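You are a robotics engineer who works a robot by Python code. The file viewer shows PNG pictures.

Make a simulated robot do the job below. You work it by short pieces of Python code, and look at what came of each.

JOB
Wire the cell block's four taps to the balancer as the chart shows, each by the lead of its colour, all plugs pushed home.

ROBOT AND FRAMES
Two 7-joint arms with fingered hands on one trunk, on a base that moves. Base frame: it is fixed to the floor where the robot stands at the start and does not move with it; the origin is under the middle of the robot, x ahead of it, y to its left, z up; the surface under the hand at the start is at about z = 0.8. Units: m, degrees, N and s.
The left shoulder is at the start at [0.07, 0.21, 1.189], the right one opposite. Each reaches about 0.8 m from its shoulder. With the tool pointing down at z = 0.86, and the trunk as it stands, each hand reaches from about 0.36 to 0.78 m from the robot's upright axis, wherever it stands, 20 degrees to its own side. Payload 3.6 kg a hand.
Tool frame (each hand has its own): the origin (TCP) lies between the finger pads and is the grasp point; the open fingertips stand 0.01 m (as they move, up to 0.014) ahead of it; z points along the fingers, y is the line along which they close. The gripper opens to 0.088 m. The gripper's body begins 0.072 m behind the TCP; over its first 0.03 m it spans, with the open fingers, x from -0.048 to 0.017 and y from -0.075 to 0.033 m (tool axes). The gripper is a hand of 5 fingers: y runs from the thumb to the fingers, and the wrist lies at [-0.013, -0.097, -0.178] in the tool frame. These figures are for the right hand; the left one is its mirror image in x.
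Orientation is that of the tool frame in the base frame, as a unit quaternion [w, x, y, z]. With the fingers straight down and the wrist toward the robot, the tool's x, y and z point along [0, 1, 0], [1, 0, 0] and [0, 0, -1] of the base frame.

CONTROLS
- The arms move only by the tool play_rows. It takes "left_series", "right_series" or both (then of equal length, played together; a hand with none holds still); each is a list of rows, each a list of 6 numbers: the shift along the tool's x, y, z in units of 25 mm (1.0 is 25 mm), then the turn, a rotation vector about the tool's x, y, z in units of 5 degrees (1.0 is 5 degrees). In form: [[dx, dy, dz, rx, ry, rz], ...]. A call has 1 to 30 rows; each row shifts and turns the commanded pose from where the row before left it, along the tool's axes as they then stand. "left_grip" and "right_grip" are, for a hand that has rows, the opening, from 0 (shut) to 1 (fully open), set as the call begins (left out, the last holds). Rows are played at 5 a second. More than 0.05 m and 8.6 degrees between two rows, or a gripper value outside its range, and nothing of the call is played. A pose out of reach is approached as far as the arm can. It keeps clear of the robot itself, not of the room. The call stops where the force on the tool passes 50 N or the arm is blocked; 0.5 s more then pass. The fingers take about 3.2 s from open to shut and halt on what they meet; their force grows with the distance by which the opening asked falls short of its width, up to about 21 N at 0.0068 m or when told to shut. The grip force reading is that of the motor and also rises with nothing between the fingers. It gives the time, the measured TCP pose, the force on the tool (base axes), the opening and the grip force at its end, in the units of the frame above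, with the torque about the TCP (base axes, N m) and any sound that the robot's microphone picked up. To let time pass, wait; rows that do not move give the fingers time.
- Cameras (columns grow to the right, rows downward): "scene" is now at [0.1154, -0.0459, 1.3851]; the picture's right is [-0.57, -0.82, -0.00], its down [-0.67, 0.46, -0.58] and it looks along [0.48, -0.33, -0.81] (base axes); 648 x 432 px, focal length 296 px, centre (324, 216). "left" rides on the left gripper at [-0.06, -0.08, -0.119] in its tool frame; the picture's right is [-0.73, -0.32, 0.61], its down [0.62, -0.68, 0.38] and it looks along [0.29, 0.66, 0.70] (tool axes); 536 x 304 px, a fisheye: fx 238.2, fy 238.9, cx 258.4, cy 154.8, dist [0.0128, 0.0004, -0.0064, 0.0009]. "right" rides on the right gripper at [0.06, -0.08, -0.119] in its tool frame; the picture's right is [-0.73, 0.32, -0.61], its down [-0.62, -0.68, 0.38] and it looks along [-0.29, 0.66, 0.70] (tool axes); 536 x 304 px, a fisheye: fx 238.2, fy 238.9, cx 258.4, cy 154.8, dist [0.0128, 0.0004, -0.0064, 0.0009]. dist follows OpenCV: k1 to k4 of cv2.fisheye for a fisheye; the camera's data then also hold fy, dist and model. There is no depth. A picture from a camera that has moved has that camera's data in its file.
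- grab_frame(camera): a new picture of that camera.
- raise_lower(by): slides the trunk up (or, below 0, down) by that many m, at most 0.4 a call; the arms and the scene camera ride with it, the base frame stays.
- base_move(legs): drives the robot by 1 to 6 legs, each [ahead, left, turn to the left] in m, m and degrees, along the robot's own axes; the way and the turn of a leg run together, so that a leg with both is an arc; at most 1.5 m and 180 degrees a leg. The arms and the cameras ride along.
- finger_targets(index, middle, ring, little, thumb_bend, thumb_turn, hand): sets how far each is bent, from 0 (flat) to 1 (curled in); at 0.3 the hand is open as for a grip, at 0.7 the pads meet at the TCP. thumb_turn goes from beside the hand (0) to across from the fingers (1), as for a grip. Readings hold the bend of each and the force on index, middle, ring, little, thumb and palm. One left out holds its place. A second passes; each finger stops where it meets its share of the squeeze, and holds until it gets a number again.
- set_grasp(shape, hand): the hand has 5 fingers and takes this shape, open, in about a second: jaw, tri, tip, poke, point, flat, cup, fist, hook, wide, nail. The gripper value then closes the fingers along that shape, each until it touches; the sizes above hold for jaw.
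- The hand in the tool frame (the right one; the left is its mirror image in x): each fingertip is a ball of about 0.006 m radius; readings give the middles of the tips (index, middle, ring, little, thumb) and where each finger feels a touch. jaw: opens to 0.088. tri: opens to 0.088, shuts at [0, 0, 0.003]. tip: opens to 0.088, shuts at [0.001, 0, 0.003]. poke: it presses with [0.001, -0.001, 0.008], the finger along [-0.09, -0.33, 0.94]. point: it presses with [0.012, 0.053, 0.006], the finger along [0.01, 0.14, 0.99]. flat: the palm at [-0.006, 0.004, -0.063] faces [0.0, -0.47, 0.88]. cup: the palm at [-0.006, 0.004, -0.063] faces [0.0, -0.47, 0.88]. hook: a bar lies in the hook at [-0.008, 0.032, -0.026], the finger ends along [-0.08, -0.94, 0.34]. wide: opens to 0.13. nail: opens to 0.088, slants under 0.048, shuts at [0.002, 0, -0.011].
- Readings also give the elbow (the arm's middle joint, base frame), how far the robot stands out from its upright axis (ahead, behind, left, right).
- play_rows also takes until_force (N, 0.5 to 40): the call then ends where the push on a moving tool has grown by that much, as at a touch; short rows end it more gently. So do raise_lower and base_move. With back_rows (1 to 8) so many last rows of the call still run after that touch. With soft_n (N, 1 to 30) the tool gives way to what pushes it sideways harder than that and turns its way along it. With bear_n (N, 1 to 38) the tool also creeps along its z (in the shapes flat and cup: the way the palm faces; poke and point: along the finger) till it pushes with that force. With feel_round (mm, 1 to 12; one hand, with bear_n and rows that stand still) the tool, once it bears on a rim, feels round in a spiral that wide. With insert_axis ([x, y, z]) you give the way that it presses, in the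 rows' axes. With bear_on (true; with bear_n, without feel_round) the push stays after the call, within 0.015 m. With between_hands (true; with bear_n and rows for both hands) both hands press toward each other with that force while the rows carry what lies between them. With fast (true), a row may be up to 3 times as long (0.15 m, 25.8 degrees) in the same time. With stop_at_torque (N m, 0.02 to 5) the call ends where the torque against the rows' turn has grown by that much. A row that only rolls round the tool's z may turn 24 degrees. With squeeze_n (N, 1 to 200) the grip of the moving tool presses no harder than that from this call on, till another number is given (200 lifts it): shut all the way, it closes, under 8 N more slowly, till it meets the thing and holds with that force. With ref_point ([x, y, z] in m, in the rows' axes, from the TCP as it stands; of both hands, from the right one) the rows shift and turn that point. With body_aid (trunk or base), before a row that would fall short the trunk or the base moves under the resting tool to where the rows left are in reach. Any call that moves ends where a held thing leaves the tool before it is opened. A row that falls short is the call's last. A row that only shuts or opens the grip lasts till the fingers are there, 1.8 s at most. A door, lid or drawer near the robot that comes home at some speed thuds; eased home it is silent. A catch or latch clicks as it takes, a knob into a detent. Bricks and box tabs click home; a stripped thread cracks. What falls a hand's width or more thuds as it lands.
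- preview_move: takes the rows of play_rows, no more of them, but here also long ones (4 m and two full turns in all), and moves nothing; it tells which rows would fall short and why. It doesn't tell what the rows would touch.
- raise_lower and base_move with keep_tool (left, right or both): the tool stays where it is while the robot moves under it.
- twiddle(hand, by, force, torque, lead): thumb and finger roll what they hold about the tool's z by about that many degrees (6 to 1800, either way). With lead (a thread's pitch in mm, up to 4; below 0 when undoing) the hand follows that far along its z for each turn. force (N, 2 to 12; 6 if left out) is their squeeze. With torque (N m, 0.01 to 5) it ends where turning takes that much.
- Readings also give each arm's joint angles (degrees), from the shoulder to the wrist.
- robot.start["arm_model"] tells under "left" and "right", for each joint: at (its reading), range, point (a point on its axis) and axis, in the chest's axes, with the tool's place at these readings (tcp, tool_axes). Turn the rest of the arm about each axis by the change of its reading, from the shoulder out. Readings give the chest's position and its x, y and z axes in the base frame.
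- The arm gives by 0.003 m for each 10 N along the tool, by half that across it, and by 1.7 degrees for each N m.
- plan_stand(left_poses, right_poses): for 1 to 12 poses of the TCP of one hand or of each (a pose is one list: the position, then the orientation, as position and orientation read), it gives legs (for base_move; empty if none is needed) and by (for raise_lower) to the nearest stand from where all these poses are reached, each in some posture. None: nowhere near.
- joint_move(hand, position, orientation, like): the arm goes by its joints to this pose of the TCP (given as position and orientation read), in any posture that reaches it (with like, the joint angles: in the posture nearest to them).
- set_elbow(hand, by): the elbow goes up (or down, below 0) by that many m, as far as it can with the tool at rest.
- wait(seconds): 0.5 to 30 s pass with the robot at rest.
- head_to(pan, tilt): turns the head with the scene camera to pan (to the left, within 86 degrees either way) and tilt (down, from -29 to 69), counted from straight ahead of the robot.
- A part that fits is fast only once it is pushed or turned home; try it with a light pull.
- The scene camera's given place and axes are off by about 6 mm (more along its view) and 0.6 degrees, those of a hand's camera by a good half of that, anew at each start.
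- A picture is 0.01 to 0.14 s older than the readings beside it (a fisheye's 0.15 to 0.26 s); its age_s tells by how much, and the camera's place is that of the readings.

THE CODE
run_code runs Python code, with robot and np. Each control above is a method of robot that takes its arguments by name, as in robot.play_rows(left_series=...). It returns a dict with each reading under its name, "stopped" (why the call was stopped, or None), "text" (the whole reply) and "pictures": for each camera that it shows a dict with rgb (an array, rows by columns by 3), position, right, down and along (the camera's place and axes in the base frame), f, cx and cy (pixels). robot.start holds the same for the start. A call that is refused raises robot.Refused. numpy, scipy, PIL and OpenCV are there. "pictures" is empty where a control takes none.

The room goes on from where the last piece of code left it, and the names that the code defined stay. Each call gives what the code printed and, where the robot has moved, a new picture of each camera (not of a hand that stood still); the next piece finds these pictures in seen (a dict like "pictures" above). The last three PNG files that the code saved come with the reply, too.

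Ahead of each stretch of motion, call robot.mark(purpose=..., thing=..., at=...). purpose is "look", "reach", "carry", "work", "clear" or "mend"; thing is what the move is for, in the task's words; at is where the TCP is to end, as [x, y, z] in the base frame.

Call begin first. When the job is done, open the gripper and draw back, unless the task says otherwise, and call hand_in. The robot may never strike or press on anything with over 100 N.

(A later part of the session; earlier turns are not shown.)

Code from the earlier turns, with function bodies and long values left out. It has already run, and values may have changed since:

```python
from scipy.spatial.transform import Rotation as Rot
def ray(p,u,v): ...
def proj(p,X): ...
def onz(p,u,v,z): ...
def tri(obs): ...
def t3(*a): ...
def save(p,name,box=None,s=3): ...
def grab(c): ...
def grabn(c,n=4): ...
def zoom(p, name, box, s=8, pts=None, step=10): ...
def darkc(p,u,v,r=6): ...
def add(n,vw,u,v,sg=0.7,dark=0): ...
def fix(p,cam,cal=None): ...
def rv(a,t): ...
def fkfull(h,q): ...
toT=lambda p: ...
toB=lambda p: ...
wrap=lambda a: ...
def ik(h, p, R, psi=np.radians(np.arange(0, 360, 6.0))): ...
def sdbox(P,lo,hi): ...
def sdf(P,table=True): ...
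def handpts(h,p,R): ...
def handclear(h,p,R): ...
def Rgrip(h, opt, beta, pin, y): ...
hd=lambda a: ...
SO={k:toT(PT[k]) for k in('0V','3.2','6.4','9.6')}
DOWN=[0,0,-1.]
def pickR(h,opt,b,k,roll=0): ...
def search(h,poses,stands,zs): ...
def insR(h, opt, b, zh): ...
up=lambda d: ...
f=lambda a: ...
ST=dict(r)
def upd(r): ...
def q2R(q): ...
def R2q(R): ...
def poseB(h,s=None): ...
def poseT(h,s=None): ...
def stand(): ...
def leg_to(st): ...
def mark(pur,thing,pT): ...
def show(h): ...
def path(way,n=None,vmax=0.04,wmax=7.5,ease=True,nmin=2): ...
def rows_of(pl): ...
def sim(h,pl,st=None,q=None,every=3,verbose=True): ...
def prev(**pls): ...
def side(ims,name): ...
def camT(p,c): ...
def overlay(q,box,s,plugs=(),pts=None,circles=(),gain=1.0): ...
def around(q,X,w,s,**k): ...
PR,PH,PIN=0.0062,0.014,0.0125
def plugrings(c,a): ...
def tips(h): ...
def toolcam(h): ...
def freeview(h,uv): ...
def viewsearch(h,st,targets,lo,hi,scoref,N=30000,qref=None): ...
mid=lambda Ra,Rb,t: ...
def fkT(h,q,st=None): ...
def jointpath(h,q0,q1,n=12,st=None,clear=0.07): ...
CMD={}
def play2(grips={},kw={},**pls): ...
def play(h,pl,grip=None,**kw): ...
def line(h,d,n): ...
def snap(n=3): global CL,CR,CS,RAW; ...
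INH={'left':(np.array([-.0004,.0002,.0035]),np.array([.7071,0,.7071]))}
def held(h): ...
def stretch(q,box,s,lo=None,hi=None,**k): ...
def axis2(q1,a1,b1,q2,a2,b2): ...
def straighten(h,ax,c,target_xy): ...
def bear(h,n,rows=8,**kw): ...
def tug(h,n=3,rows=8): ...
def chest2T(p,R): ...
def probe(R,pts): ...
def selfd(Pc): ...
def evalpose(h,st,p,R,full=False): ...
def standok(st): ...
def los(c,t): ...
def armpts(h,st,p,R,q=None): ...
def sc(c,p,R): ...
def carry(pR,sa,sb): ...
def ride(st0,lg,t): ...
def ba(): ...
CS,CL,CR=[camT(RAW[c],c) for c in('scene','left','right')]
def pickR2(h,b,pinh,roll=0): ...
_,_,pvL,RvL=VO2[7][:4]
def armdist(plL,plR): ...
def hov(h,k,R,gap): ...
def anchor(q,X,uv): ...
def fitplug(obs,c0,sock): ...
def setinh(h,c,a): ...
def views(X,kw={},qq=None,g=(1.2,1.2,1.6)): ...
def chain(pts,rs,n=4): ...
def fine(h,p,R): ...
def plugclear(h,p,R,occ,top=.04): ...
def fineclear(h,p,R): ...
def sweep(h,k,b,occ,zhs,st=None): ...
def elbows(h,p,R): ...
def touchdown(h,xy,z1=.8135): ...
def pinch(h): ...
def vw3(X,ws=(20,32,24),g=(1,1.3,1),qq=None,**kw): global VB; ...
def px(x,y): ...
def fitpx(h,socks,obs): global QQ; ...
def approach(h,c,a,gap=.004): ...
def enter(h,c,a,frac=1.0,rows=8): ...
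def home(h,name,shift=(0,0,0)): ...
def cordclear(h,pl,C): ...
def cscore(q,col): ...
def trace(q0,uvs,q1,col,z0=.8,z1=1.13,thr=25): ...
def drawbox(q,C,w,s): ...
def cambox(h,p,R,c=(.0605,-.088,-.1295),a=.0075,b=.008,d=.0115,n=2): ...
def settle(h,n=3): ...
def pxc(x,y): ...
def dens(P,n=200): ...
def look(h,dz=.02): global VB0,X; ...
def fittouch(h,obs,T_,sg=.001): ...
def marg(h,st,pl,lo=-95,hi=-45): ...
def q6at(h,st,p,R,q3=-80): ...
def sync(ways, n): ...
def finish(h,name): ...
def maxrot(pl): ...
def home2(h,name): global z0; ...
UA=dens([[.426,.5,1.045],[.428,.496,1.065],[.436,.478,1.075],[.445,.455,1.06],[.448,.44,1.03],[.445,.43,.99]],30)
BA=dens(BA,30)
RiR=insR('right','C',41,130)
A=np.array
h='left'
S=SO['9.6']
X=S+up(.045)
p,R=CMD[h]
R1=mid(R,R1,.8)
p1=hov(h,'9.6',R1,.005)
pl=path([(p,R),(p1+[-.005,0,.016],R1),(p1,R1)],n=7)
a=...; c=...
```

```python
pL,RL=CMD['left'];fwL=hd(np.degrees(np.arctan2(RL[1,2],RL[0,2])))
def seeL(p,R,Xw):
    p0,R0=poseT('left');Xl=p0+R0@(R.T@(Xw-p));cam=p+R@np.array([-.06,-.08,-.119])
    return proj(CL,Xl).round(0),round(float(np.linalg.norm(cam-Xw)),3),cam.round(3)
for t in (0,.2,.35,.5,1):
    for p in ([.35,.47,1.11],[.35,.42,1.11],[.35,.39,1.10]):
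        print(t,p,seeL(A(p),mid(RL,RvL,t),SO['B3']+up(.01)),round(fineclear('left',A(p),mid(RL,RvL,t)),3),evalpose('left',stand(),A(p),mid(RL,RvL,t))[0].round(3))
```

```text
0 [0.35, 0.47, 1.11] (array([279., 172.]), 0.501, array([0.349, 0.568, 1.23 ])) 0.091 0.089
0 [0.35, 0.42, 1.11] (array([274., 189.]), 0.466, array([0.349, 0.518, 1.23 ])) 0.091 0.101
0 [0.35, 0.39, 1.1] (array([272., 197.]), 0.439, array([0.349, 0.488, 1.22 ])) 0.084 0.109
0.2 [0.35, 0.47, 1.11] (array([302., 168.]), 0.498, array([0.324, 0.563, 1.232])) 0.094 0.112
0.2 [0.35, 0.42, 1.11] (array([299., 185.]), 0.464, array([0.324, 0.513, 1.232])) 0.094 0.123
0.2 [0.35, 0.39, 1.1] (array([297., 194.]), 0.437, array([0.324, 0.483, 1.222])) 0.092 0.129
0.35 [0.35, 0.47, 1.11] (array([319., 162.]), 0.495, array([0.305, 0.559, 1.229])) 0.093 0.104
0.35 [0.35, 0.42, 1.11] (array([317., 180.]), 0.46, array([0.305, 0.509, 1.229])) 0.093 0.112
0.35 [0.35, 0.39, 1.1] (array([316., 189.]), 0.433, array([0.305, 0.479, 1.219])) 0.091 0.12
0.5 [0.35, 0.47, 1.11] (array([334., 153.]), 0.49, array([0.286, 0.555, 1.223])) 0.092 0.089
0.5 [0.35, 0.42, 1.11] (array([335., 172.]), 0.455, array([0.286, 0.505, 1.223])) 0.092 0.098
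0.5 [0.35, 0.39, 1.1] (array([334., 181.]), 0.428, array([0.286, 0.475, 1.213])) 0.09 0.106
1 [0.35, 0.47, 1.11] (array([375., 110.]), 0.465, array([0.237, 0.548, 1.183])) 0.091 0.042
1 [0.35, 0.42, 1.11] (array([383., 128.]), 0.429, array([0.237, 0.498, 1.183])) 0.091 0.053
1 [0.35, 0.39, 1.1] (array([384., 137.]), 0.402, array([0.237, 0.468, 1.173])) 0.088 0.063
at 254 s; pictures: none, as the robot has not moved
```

```python
Rv3=mid(RL,RvL,.55);pv3=A([.35,.42,1.112])
INH['right']=(np.array([0,-.001,.0035]),INH['right'][1])
tR=hov('right','B3',RiR,.014)
pl9L,pl9R=sync([[(0,pL,RL),(.17,pL-fwL*.014+up(.02),RL),(.55,A([.355,.48,1.10]),mid(RL,Rv3,.3)),(1,pv3,Rv3)],
 [(0,*CMD['right']),(.62,A([.343,.208,.968]),RiR),(1,tR,RiR)]],15)
print(maxrot(pl9L),armdist(pl9L,pl9R),cordclear('left',pl9L,np.vstack([BA,UA])),[round(float(plugclear('left',*x,['0V','3.2','6.4'])),3) for x in pl9L],[round(float(plugclear('right',*x,['B0','B1','B2'],.07)),3) for x in pl9R],sep='\n')
sim('left',pl9L,every=5);sim('right',pl9R,every=5)
if maxrot(pl9L)<8.5 and prev(left=pl9L,right=pl9R):
    mark('clear','red plug in 9.6 V',pv3)
    play('left',[CMD['left']]*5,grip=.25)
    if ST['left_opening']>.018:
        mark('carry','red lead plug to B3',tR)
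        play2({},left=pl9L,right=pl9R)
        h='right';S=SO['B3'];print(ST['right_touch']);look(h,.025)
```

```text
4.699170237300506
0.149
[0.012, 0.011, 0.011, 0.009, 0.012, 0.019, 0.023, 0.029, 0.035, 0.041, 0.046, 0.053, 0.061, 0.069, 0.075, 0.078]
[0.009, 0.009, 0.01, 0.013, 0.015, 0.019, 0.028, 0.039, 0.049, 0.056, 0.064, 0.074, 0.084, 0.092, 0.098, 0.101]
[0.046, 0.047, 0.047, 0.043, 0.04, 0.039, 0.036, 0.033, 0.031, 0.028, 0.025, 0.024, 0.024, 0.024, 0.024, 0.024]
0 [0.329 0.477 1.024] [ 55.  40. -69.  99. 116. -55.  -1.] elb [0.19 0.88 1.13] arm 0.096 self 0.123 hand -0.001 jm 26 dq 1
5 [0.347 0.484 1.064] [ 60.  41. -67.  99. 116. -57.   1.] elb [0.2  0.88 1.15] arm 0.135 self 0.126 hand 0.042 jm 24 dq 2
10 [0.355 0.469 1.106] [ 67.  41. -67. 106. 105. -55.   6.] elb [0.21 0.88 1.18] arm 0.184 self 0.127 hand 0.097 jm 26 dq 4
15 [0.35  0.42  1.112] [ 71.  34. -70. 113.  84. -52.  15.] elb [0.24 0.85 1.18] arm 0.171 self 0.119 hand 0.114 jm 29 dq 2
0 [0.345 0.28  1.   ] [ 74.  67. -99.  98. 147. -47. -30.] elb [ 0.11 -0.03  1.23] arm 0.097 self 0.159 hand 0.104 jm 17 dq 7
5 [0.344 0.234 0.991] [ 68.  70. -93.  92. 148. -54. -35.] elb [ 0.09 -0.03  1.22] arm 0.112 self 0.161 hand 0.097 jm 16 dq 2
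10 [0.342 0.206 0.96 ] [ 58.  69. -85.  85. 147. -59. -40.] elb [ 0.09 -0.03  1.2 ] arm 0.114 self 0.160 hand 0.066 jm 17 dq 2
15 [0.339 0.203 0.919] [ 50.  65. -80.  79. 147. -59. -45.] elb [ 0.09 -0.02  1.18] arm 0.104 self 0.156 hand 0.025 jm 17 dq 1
every row is in reach
left T [0.3291 0.4771 1.0249] F [-0.1, -0.8, -0.6] M [0.04, -0.01, 0.01] open 0.0224 gf 0.1 ff [0.1, 0.0, 0.0, 0.1, 0.0, 0.1] q [54.1, 40.6, -67.2, 99.4, 115.5, -55.3, -0.6] elb [0.193 0.86  1.132] stopped None t 255.3
left T [0.3486 0.4207 1.1143] F [0.6, -0.4, -0.5] M [0.02, -0.04, -0.03] open 0.0231 gf 0.1 ff [0.0, 0.0, 0.0, 0.0, 0.0, 0.1] q [72.0, 35.6, -70.9, 113.8, 84.9, -51.1, 14.9] elb [0.238 0.834 1.194] stopped None t 258.8
right T [0.3378 0.2016 0.9172] F [-1.2, -0.9, -0.2] M [-0.02, -0.01, -0.01] open 0.0039 gf 9.2 ff [11.2, 0.1, 0.0, 0.1, 11.4, 0.0] q [55.1, 66.0, -87.2, 79.8, 150.1, -57.8, -47.2] elb [ 0.11  -0.01   1.183] stopped None t 258.8
[[0.003, 0.0065, 0.0044], None, None, None, [0.004, -0.0066, 0.0029]]
[0.0032, 0.0092, 0.0034] [0.0046, -0.0112, 0.0028]
at 259 s; pictures: scene, right, left, b.png, a.png
```

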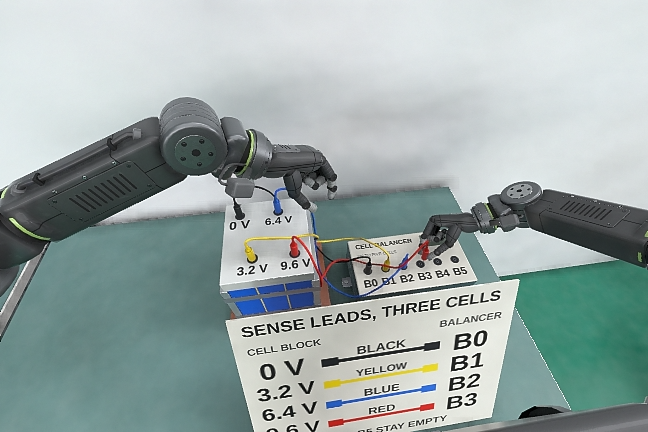

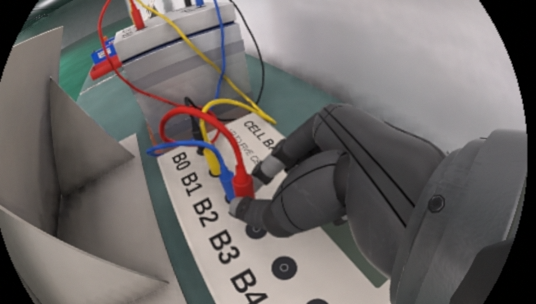

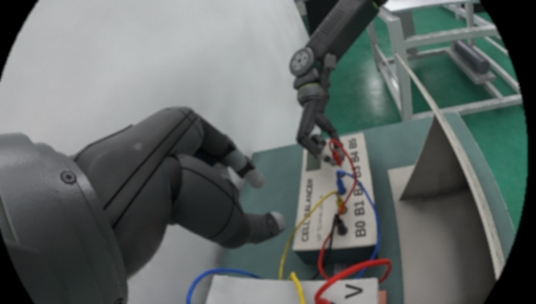

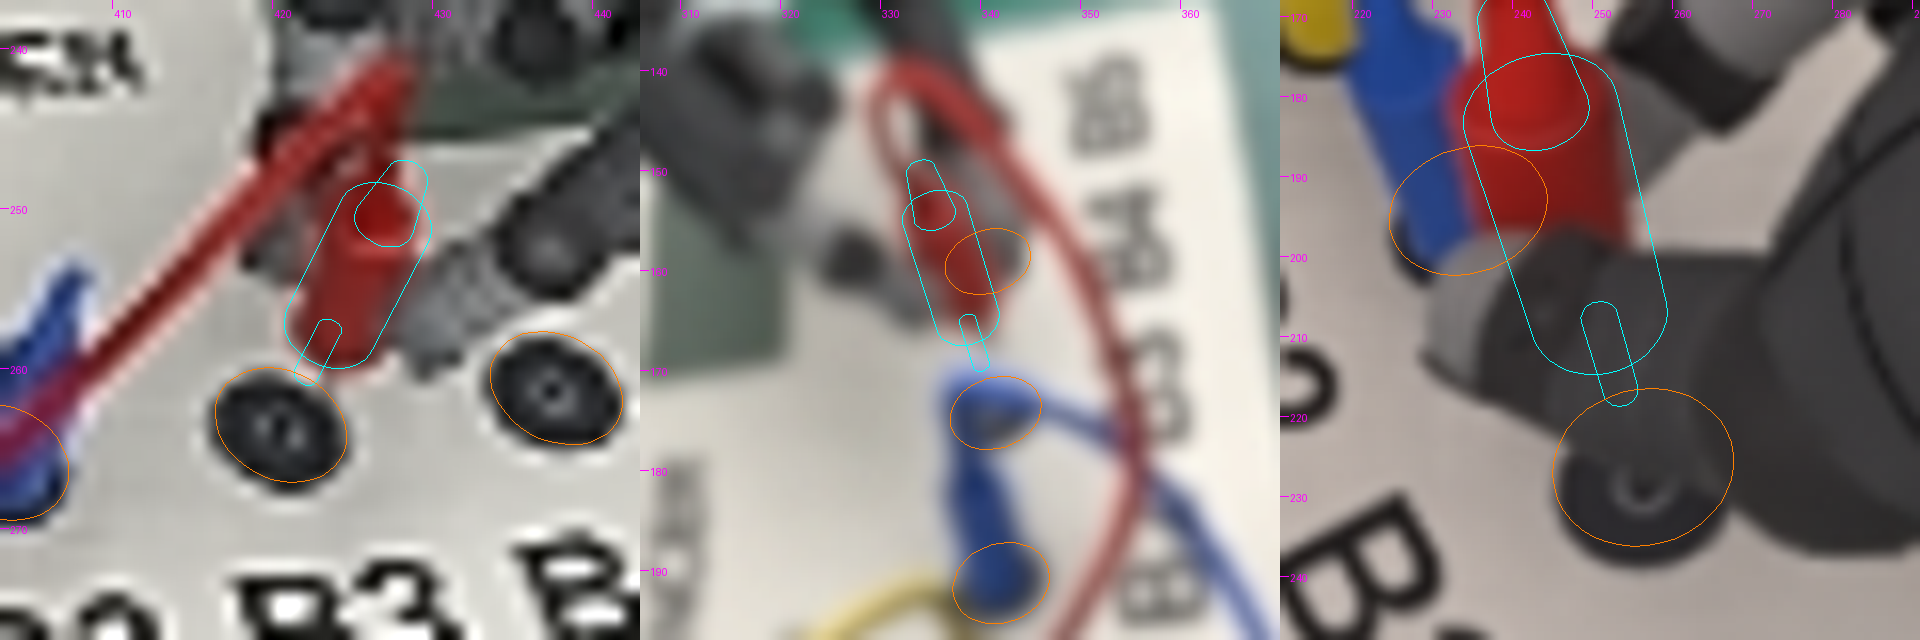

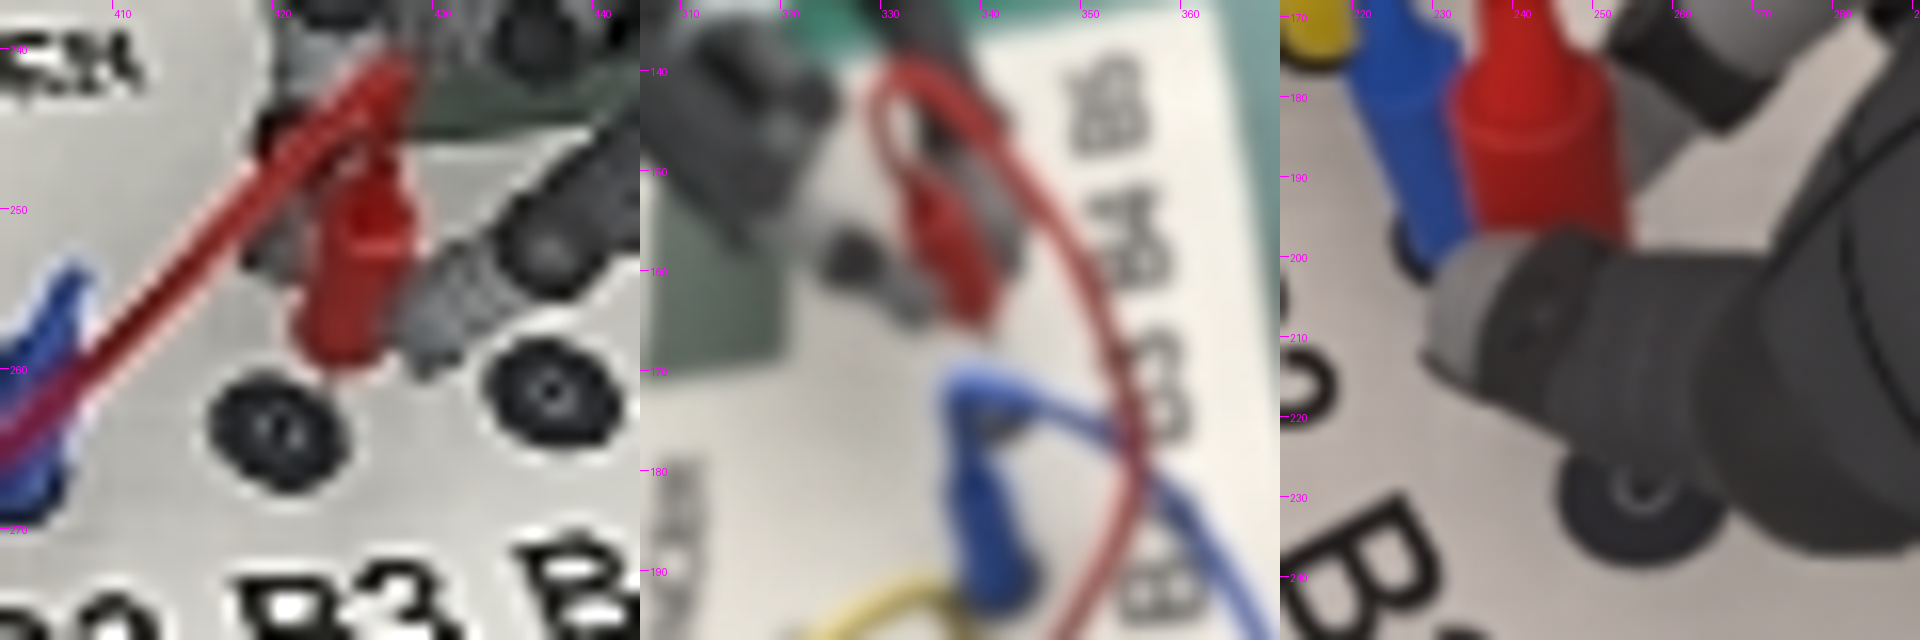

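```python
CMD[h]=((CMD[h][0]+poseT(h)[0])/2,CMD[h][1])
c,a=fitpx(h,[(280,431),(995,407),(1642,490)],[(-PH,367,218,.3),(PH,338,333,.3),(None,328,385,.5),(-PH,935,218,.3),(PH,970,300,.3),(-PH,1533,98,.6),(None,1550,232,.6)])
side(vw3(X,ws=(20,32,40),qq=QQ,plugs=[(c,a)],pts=tips(h)[[0,4]]),'b.png')
side([around(CR,c,40,10,pts=tips(h)[[0,4]])],'c.png')
```

```text
res [ 0.2  0.1  0.2 -0.5 -0.3 -1.2  1.3  0.5 -0.8 -1.1 -0.2  0.8  0.   0.1  0.2]
centre-sock mm [-0.5  1.2 42.8] axis [-0.093 -0.084 -0.992] tilt 7.2 tip-sock mm [-3.  -1.  16.5] sd [0.8 0.9]
(array([0.0031, 0.0003, 0.0025]), array([-0.7515, -0.1254,  0.6477]))
at 259 s; pictures: b.png, c.png
```

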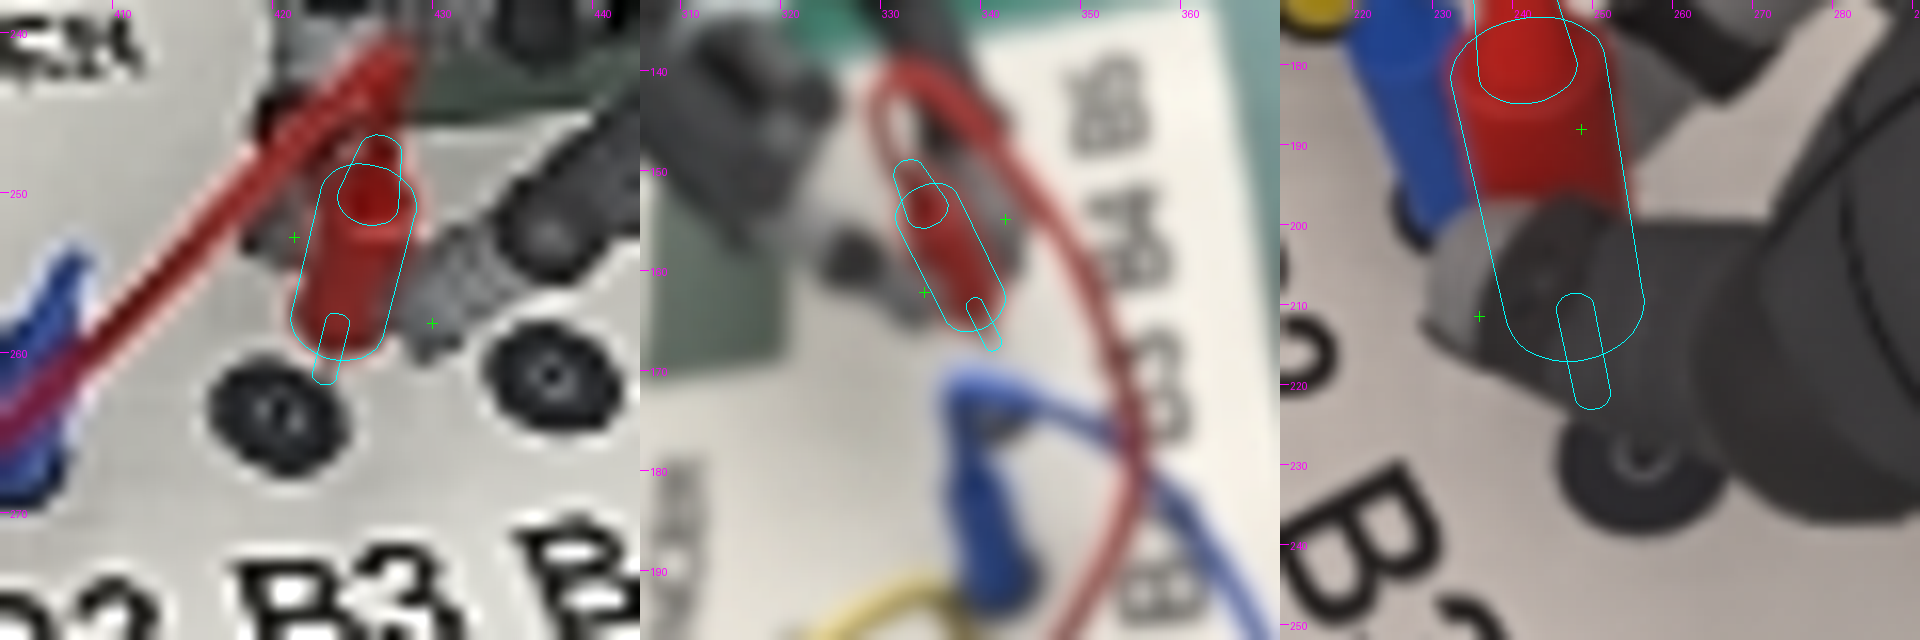

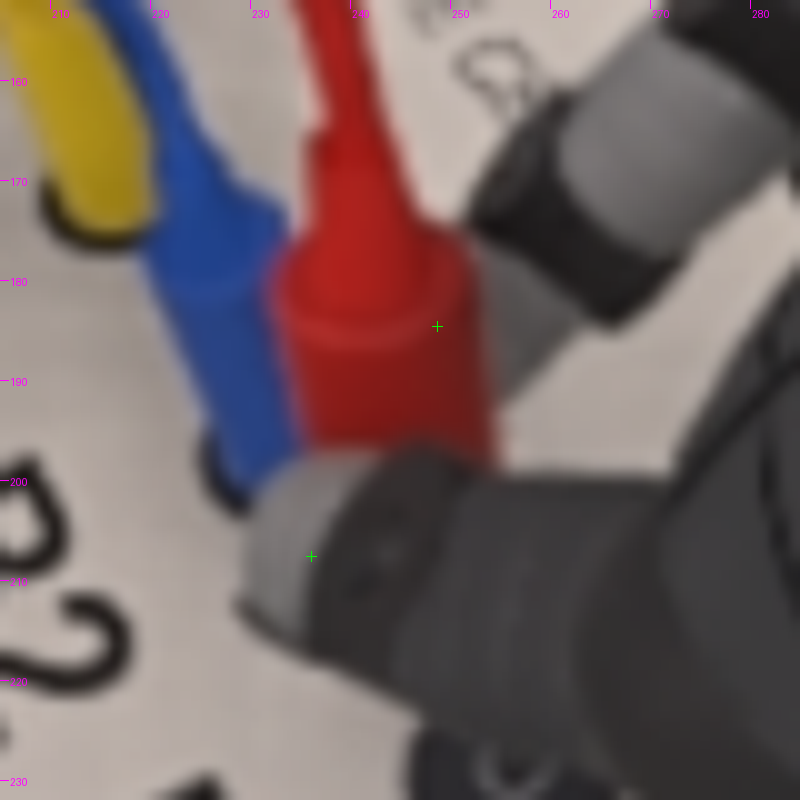

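```python
p,R=CMD[h]
_,R1=straighten(h,a,c,S);R1=mid(R,R1,.9)
p1=hov(h,'B3',R1,.0045)
pl=path([(p,R),(p1,R1)],n=4)
print(fineclear(h,p1-up(.0175),R1),plugclear(h,p1-up(.0175),R1,['B2']))
if prev(right=pl+[(p1-up(.018),R1)]):
    play(h,pl);print(ST[h+'_touch']);look(h)
```

```text
0.0013834900685157983 0.021842176196007763
every row is in reach
right T [0.3393 0.201  0.9052] F [-0.9, -0.2, 0.2] M [-0.03, -0.03, 0.02] open 0.0039 gf 9.9 ff [11.2, 0.0, 0.0, 0.0, 11.3, 0.0] q [43.8, 64.0, -74.8, 75.9, 151.3, -60.6, -54.4] elb [ 0.1   -0.002  1.155] stopped None t 260.0
[[0.003, 0.0059, 0.0041], None, None, None, [0.0018, -0.0067, 0.0033]]
[0.0032, 0.0092, 0.0034] [0.0019, -0.0115, 0.003]
at 260 s; pictures: scene, right, b.png, a.png
```

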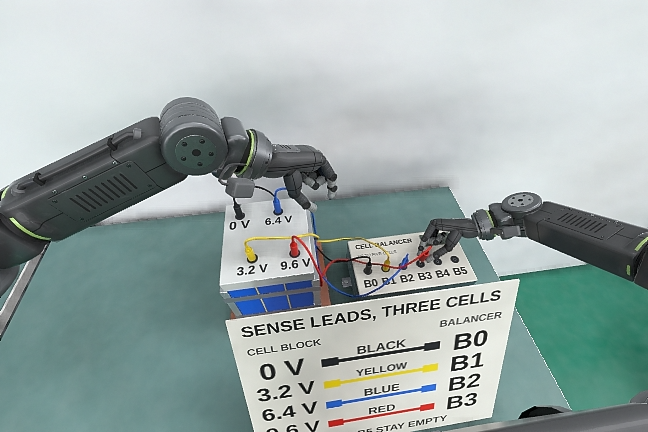

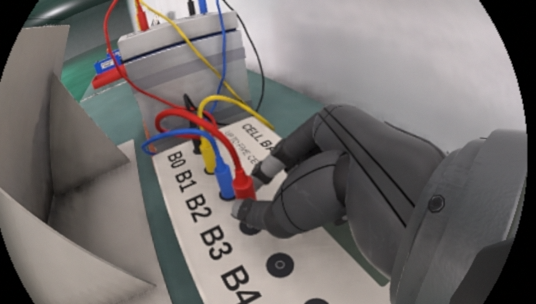

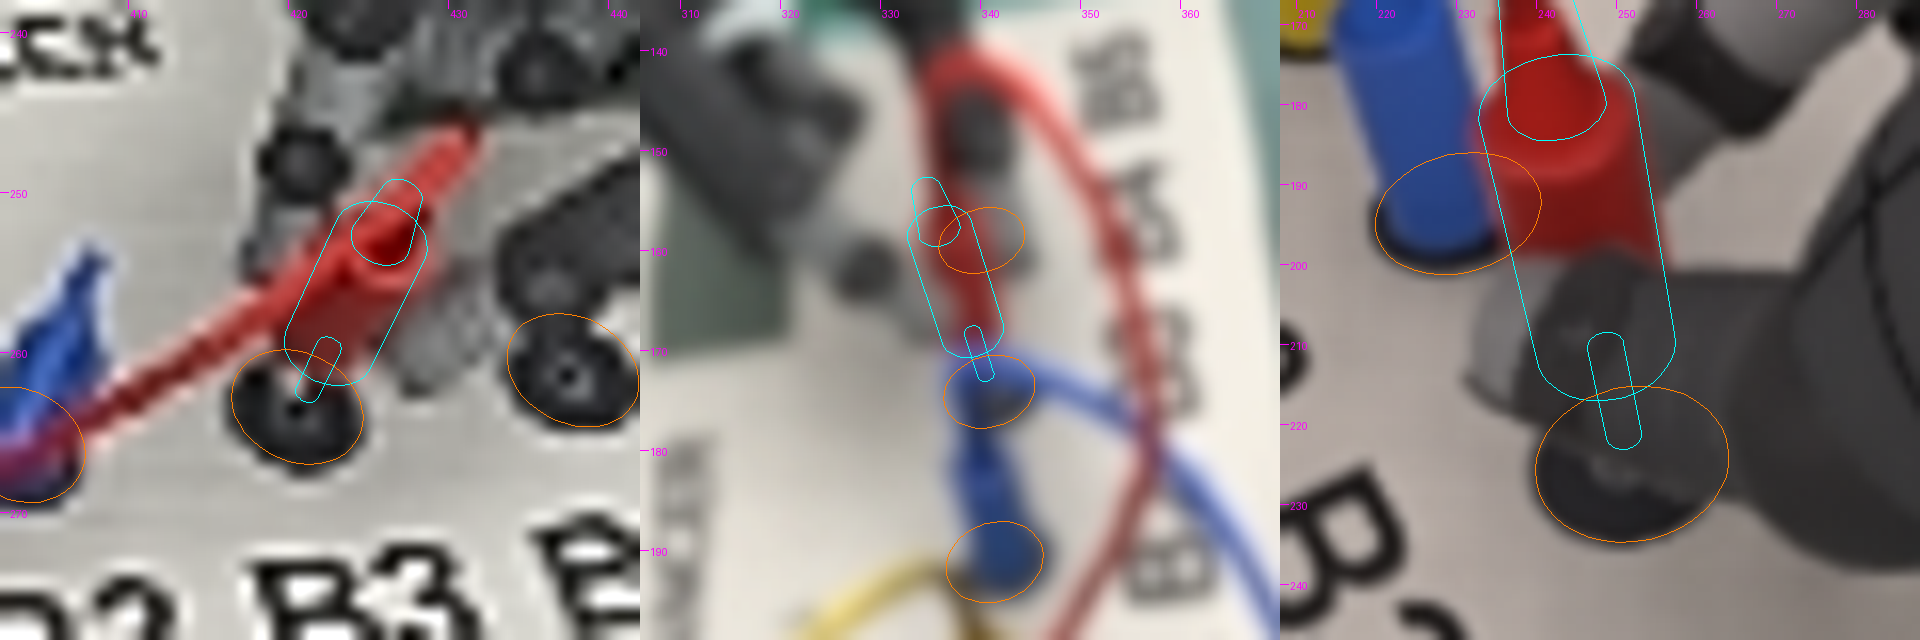

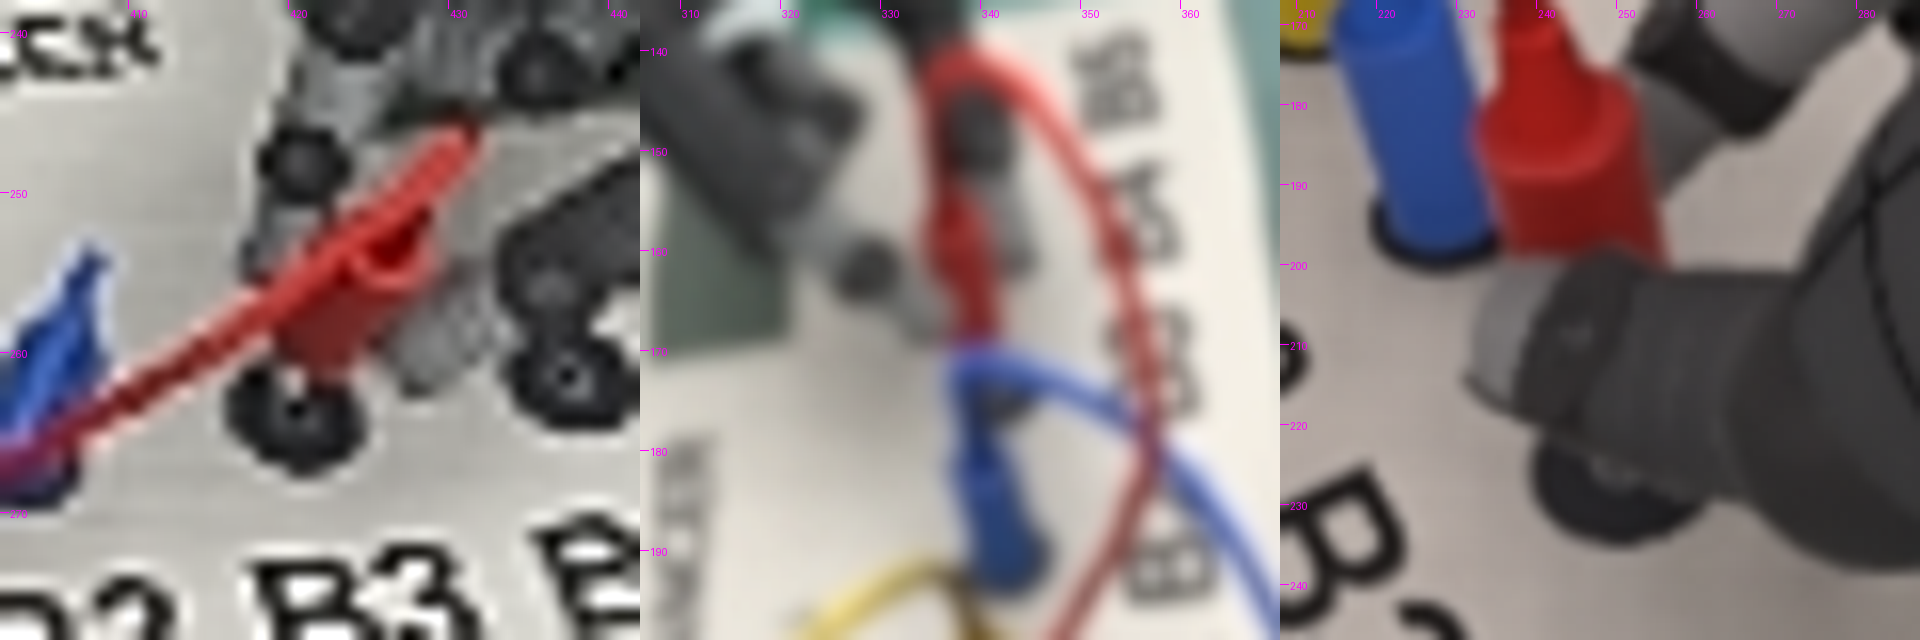

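```python
c,a=fitpx(h,[(296,415),(999,387),(1624,468)],[(-PH,388,247,.3),(PH,322,335,.3),(None,287,385,.4),(-PH,958,232,.3),(None,972,330,.3),(None,945,140,.6),(-PH,1554,126,.6),(None,1583,250,.6)])
side(vw3(X,ws=(20,32,40),qq=QQ,plugs=[(c,a)],pts=tips(h)[[0,4]]),'b.png')
```

```text
res [ 0.5 -0.6  0.3 -1.  -0.1 -1.2  1.1 -0.1 -1.1 -1.4 -0.1  0.6  0.  -0.  -0. ]
centre-sock mm [ 0.8 -0.  30.4] axis [ 0.081  0.052 -0.995] tilt 5.5 tip-sock mm [2.9 1.3 4. ] sd [0.6 1.1]
(array([0.0022, 0.0008, 0.0025]), array([-0.7649, -0.0175,  0.644 ]))
at 260 s; pictures: b.png
```

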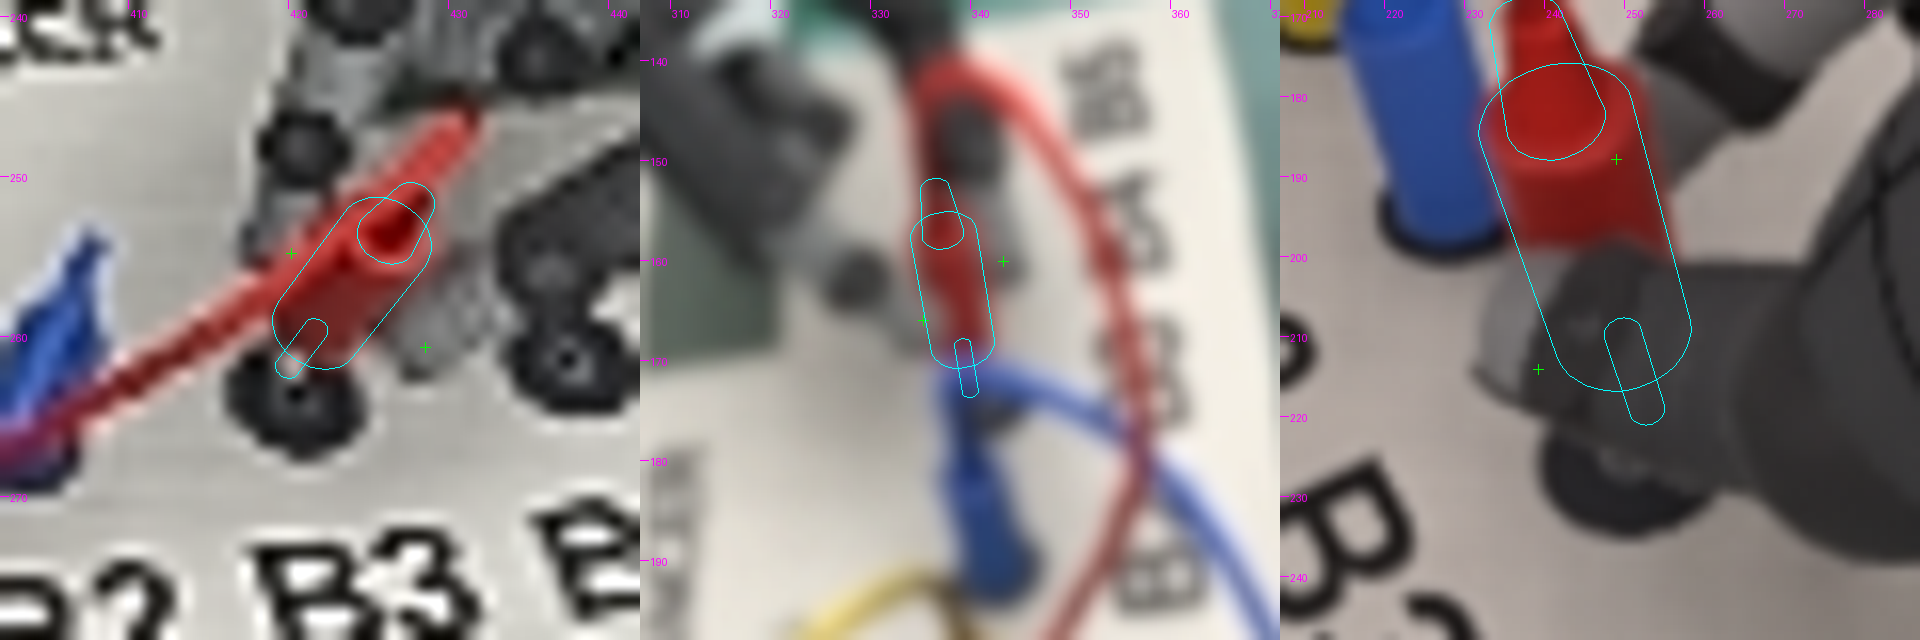

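```python
mark('work','red plug into B3',CMD[h][0]-up(.008))
enter(h,c,a,.9);print(ST[h+'_touch'])
```

```text
right T [0.34   0.2017 0.899 ] F [1.7, 0.2, 1.8] M [0.04, 0.01, -0.01] open 0.0027 gf 15.6 ff [12.8, 0.0, 0.1, 0.0, 11.3, 0.0] q [45.5, 63.0, -76.5, 75.2, 147.8, -60.7, -49.2] elb [0.105 0.002 1.156] stopped None t 262.5
pred centre [ 1.7  0.6 23.2]
[-0.0008, 0.0096, 0.0041] [0.0029, -0.01, 0.0016]
[[0.0, 0.0065, 0.0051], None, None, None, [0.0032, -0.006, 0.0027]]
at 262 s; pictures: scene, right, b.png, a.png
```

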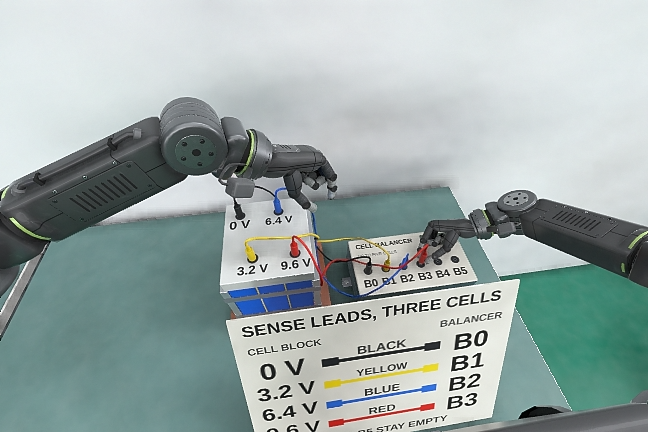

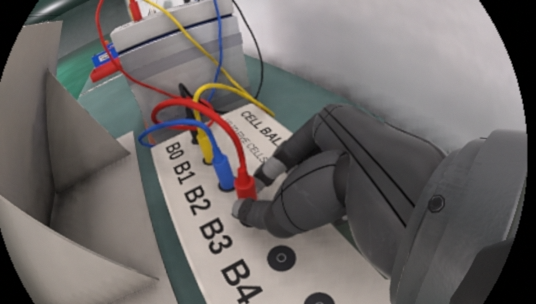

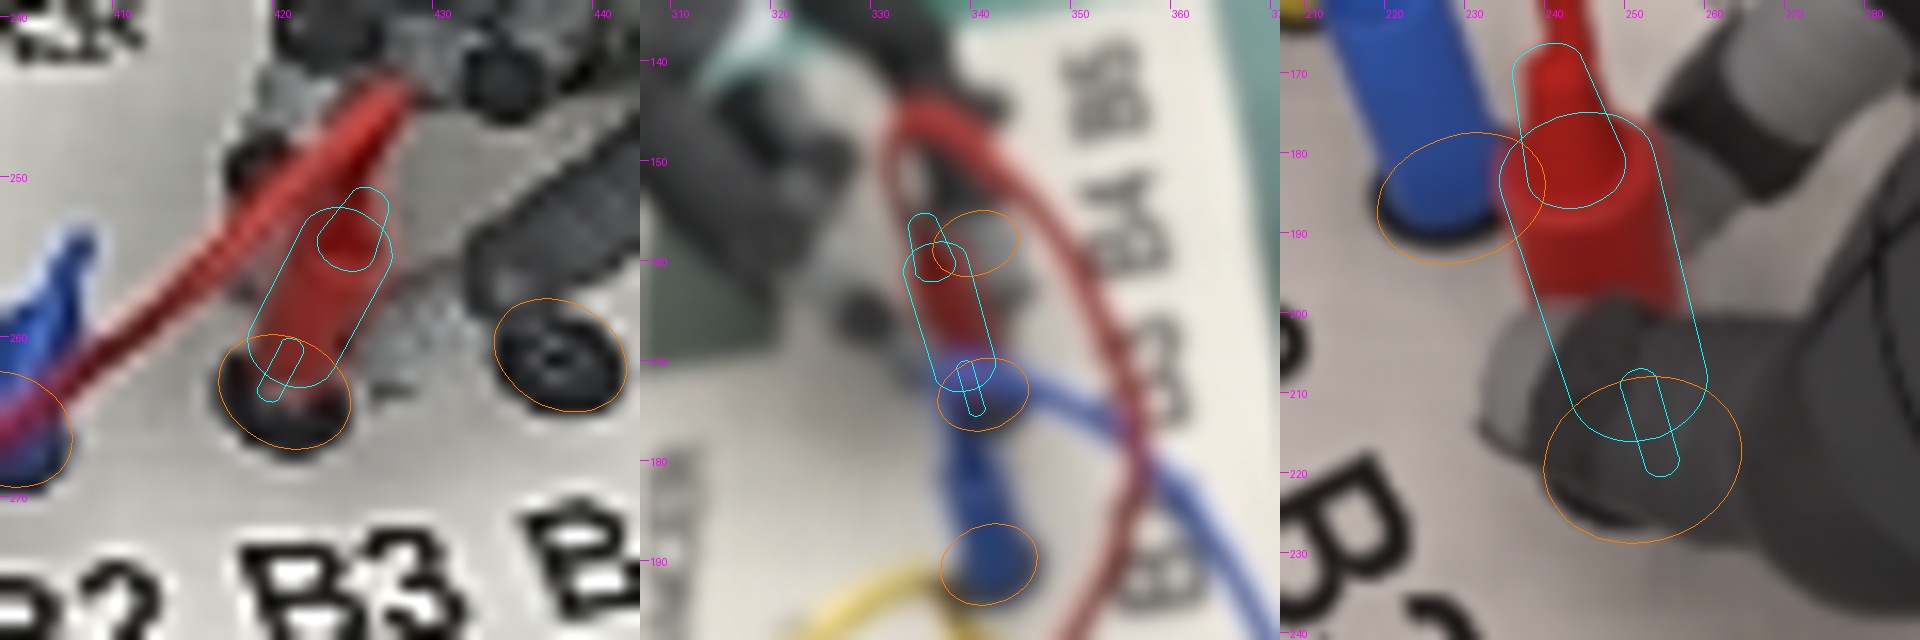

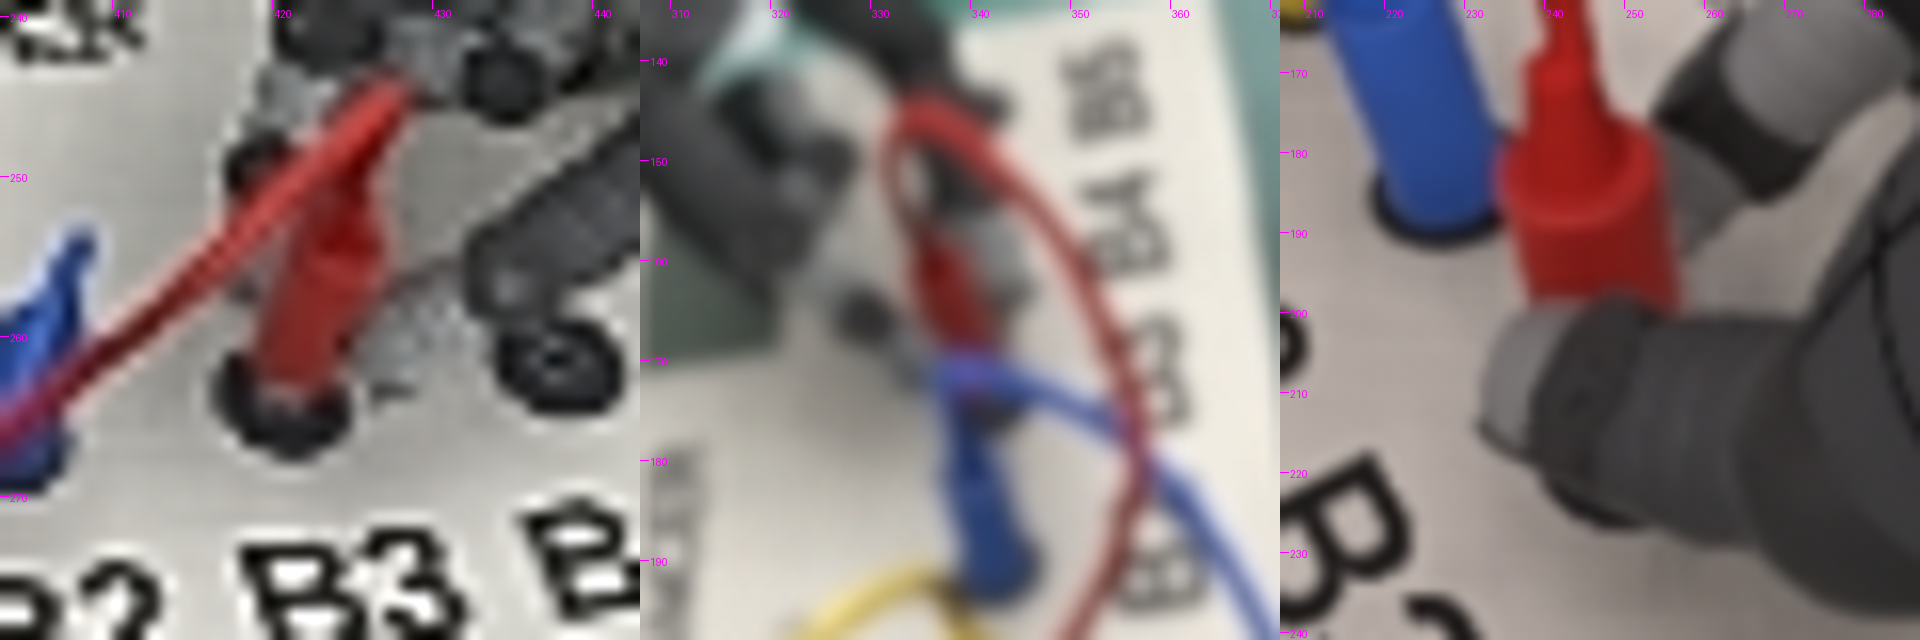

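```python
c,a=fitpx(h,[(282,399),(990,392),(1634,447)],[(-PH,341,250,.3),(PH,297,355,.3),(-PH,943,272,.3),(None,968,345,.3),(-PH,1578,172,.6),(None,1603,295,.6)])
z0=poseT(h)[0][2]
mark('work','red plug in B3',CMD[h][0]-up(.01))
p,R=CMD[h];R2=R@Rot.from_rotvec([0,-np.radians(2),0]).as_matrix();k=INH[h][0];p2=p+R@k-R2@k
r=play(h,[(p,R)]*4+[(p2,R2)]*2,bear_n=8,insert_axis=[float(x) for x in R.T@np.array(DOWN)]);print('sank',z0-poseT(h)[0][2],ST.get(h+'_touch'))
look(h)
```

```text
res [ 0.2 -0.6 -0.  -1.  -0.2  0.4  0.3 -0.2  0.4  0.6 -0.  -0.  -0.1]
centre-sock mm [ 1.5  0.4 21.8] axis [-0.037 -0.014 -0.999] tilt 2.2 tip-sock mm [ 0.5  0.  -4.7] sd [0.8 1.3]
(array([0.0011, 0.0005, 0.0034]), array([-0.7542, -0.064 ,  0.6535]))
right T [0.3398 0.2017 0.8944] F [1.5, 2.1, 2.5] M [0.04, -0.02, -0.03] open 0.0017 gf 21.0 ff [22.8, 0.0, 0.0, 0.0, 21.0, 0.0] q [45.3, 63.6, -76.5, 76.6, 146.5, -58.8, -49.2] elb [ 0.102 -0.005  1.155] stopped None t 263.9
sank 0.0046000000000000485 [[0.0011, 0.0074, 0.005], None, None, None, [0.0027, -0.0055, 0.0016]]
[-0.0008, 0.0096, 0.0041] [0.0028, -0.0091, 0.0021]
at 264 s; pictures: scene, right, b.png, a.png
```

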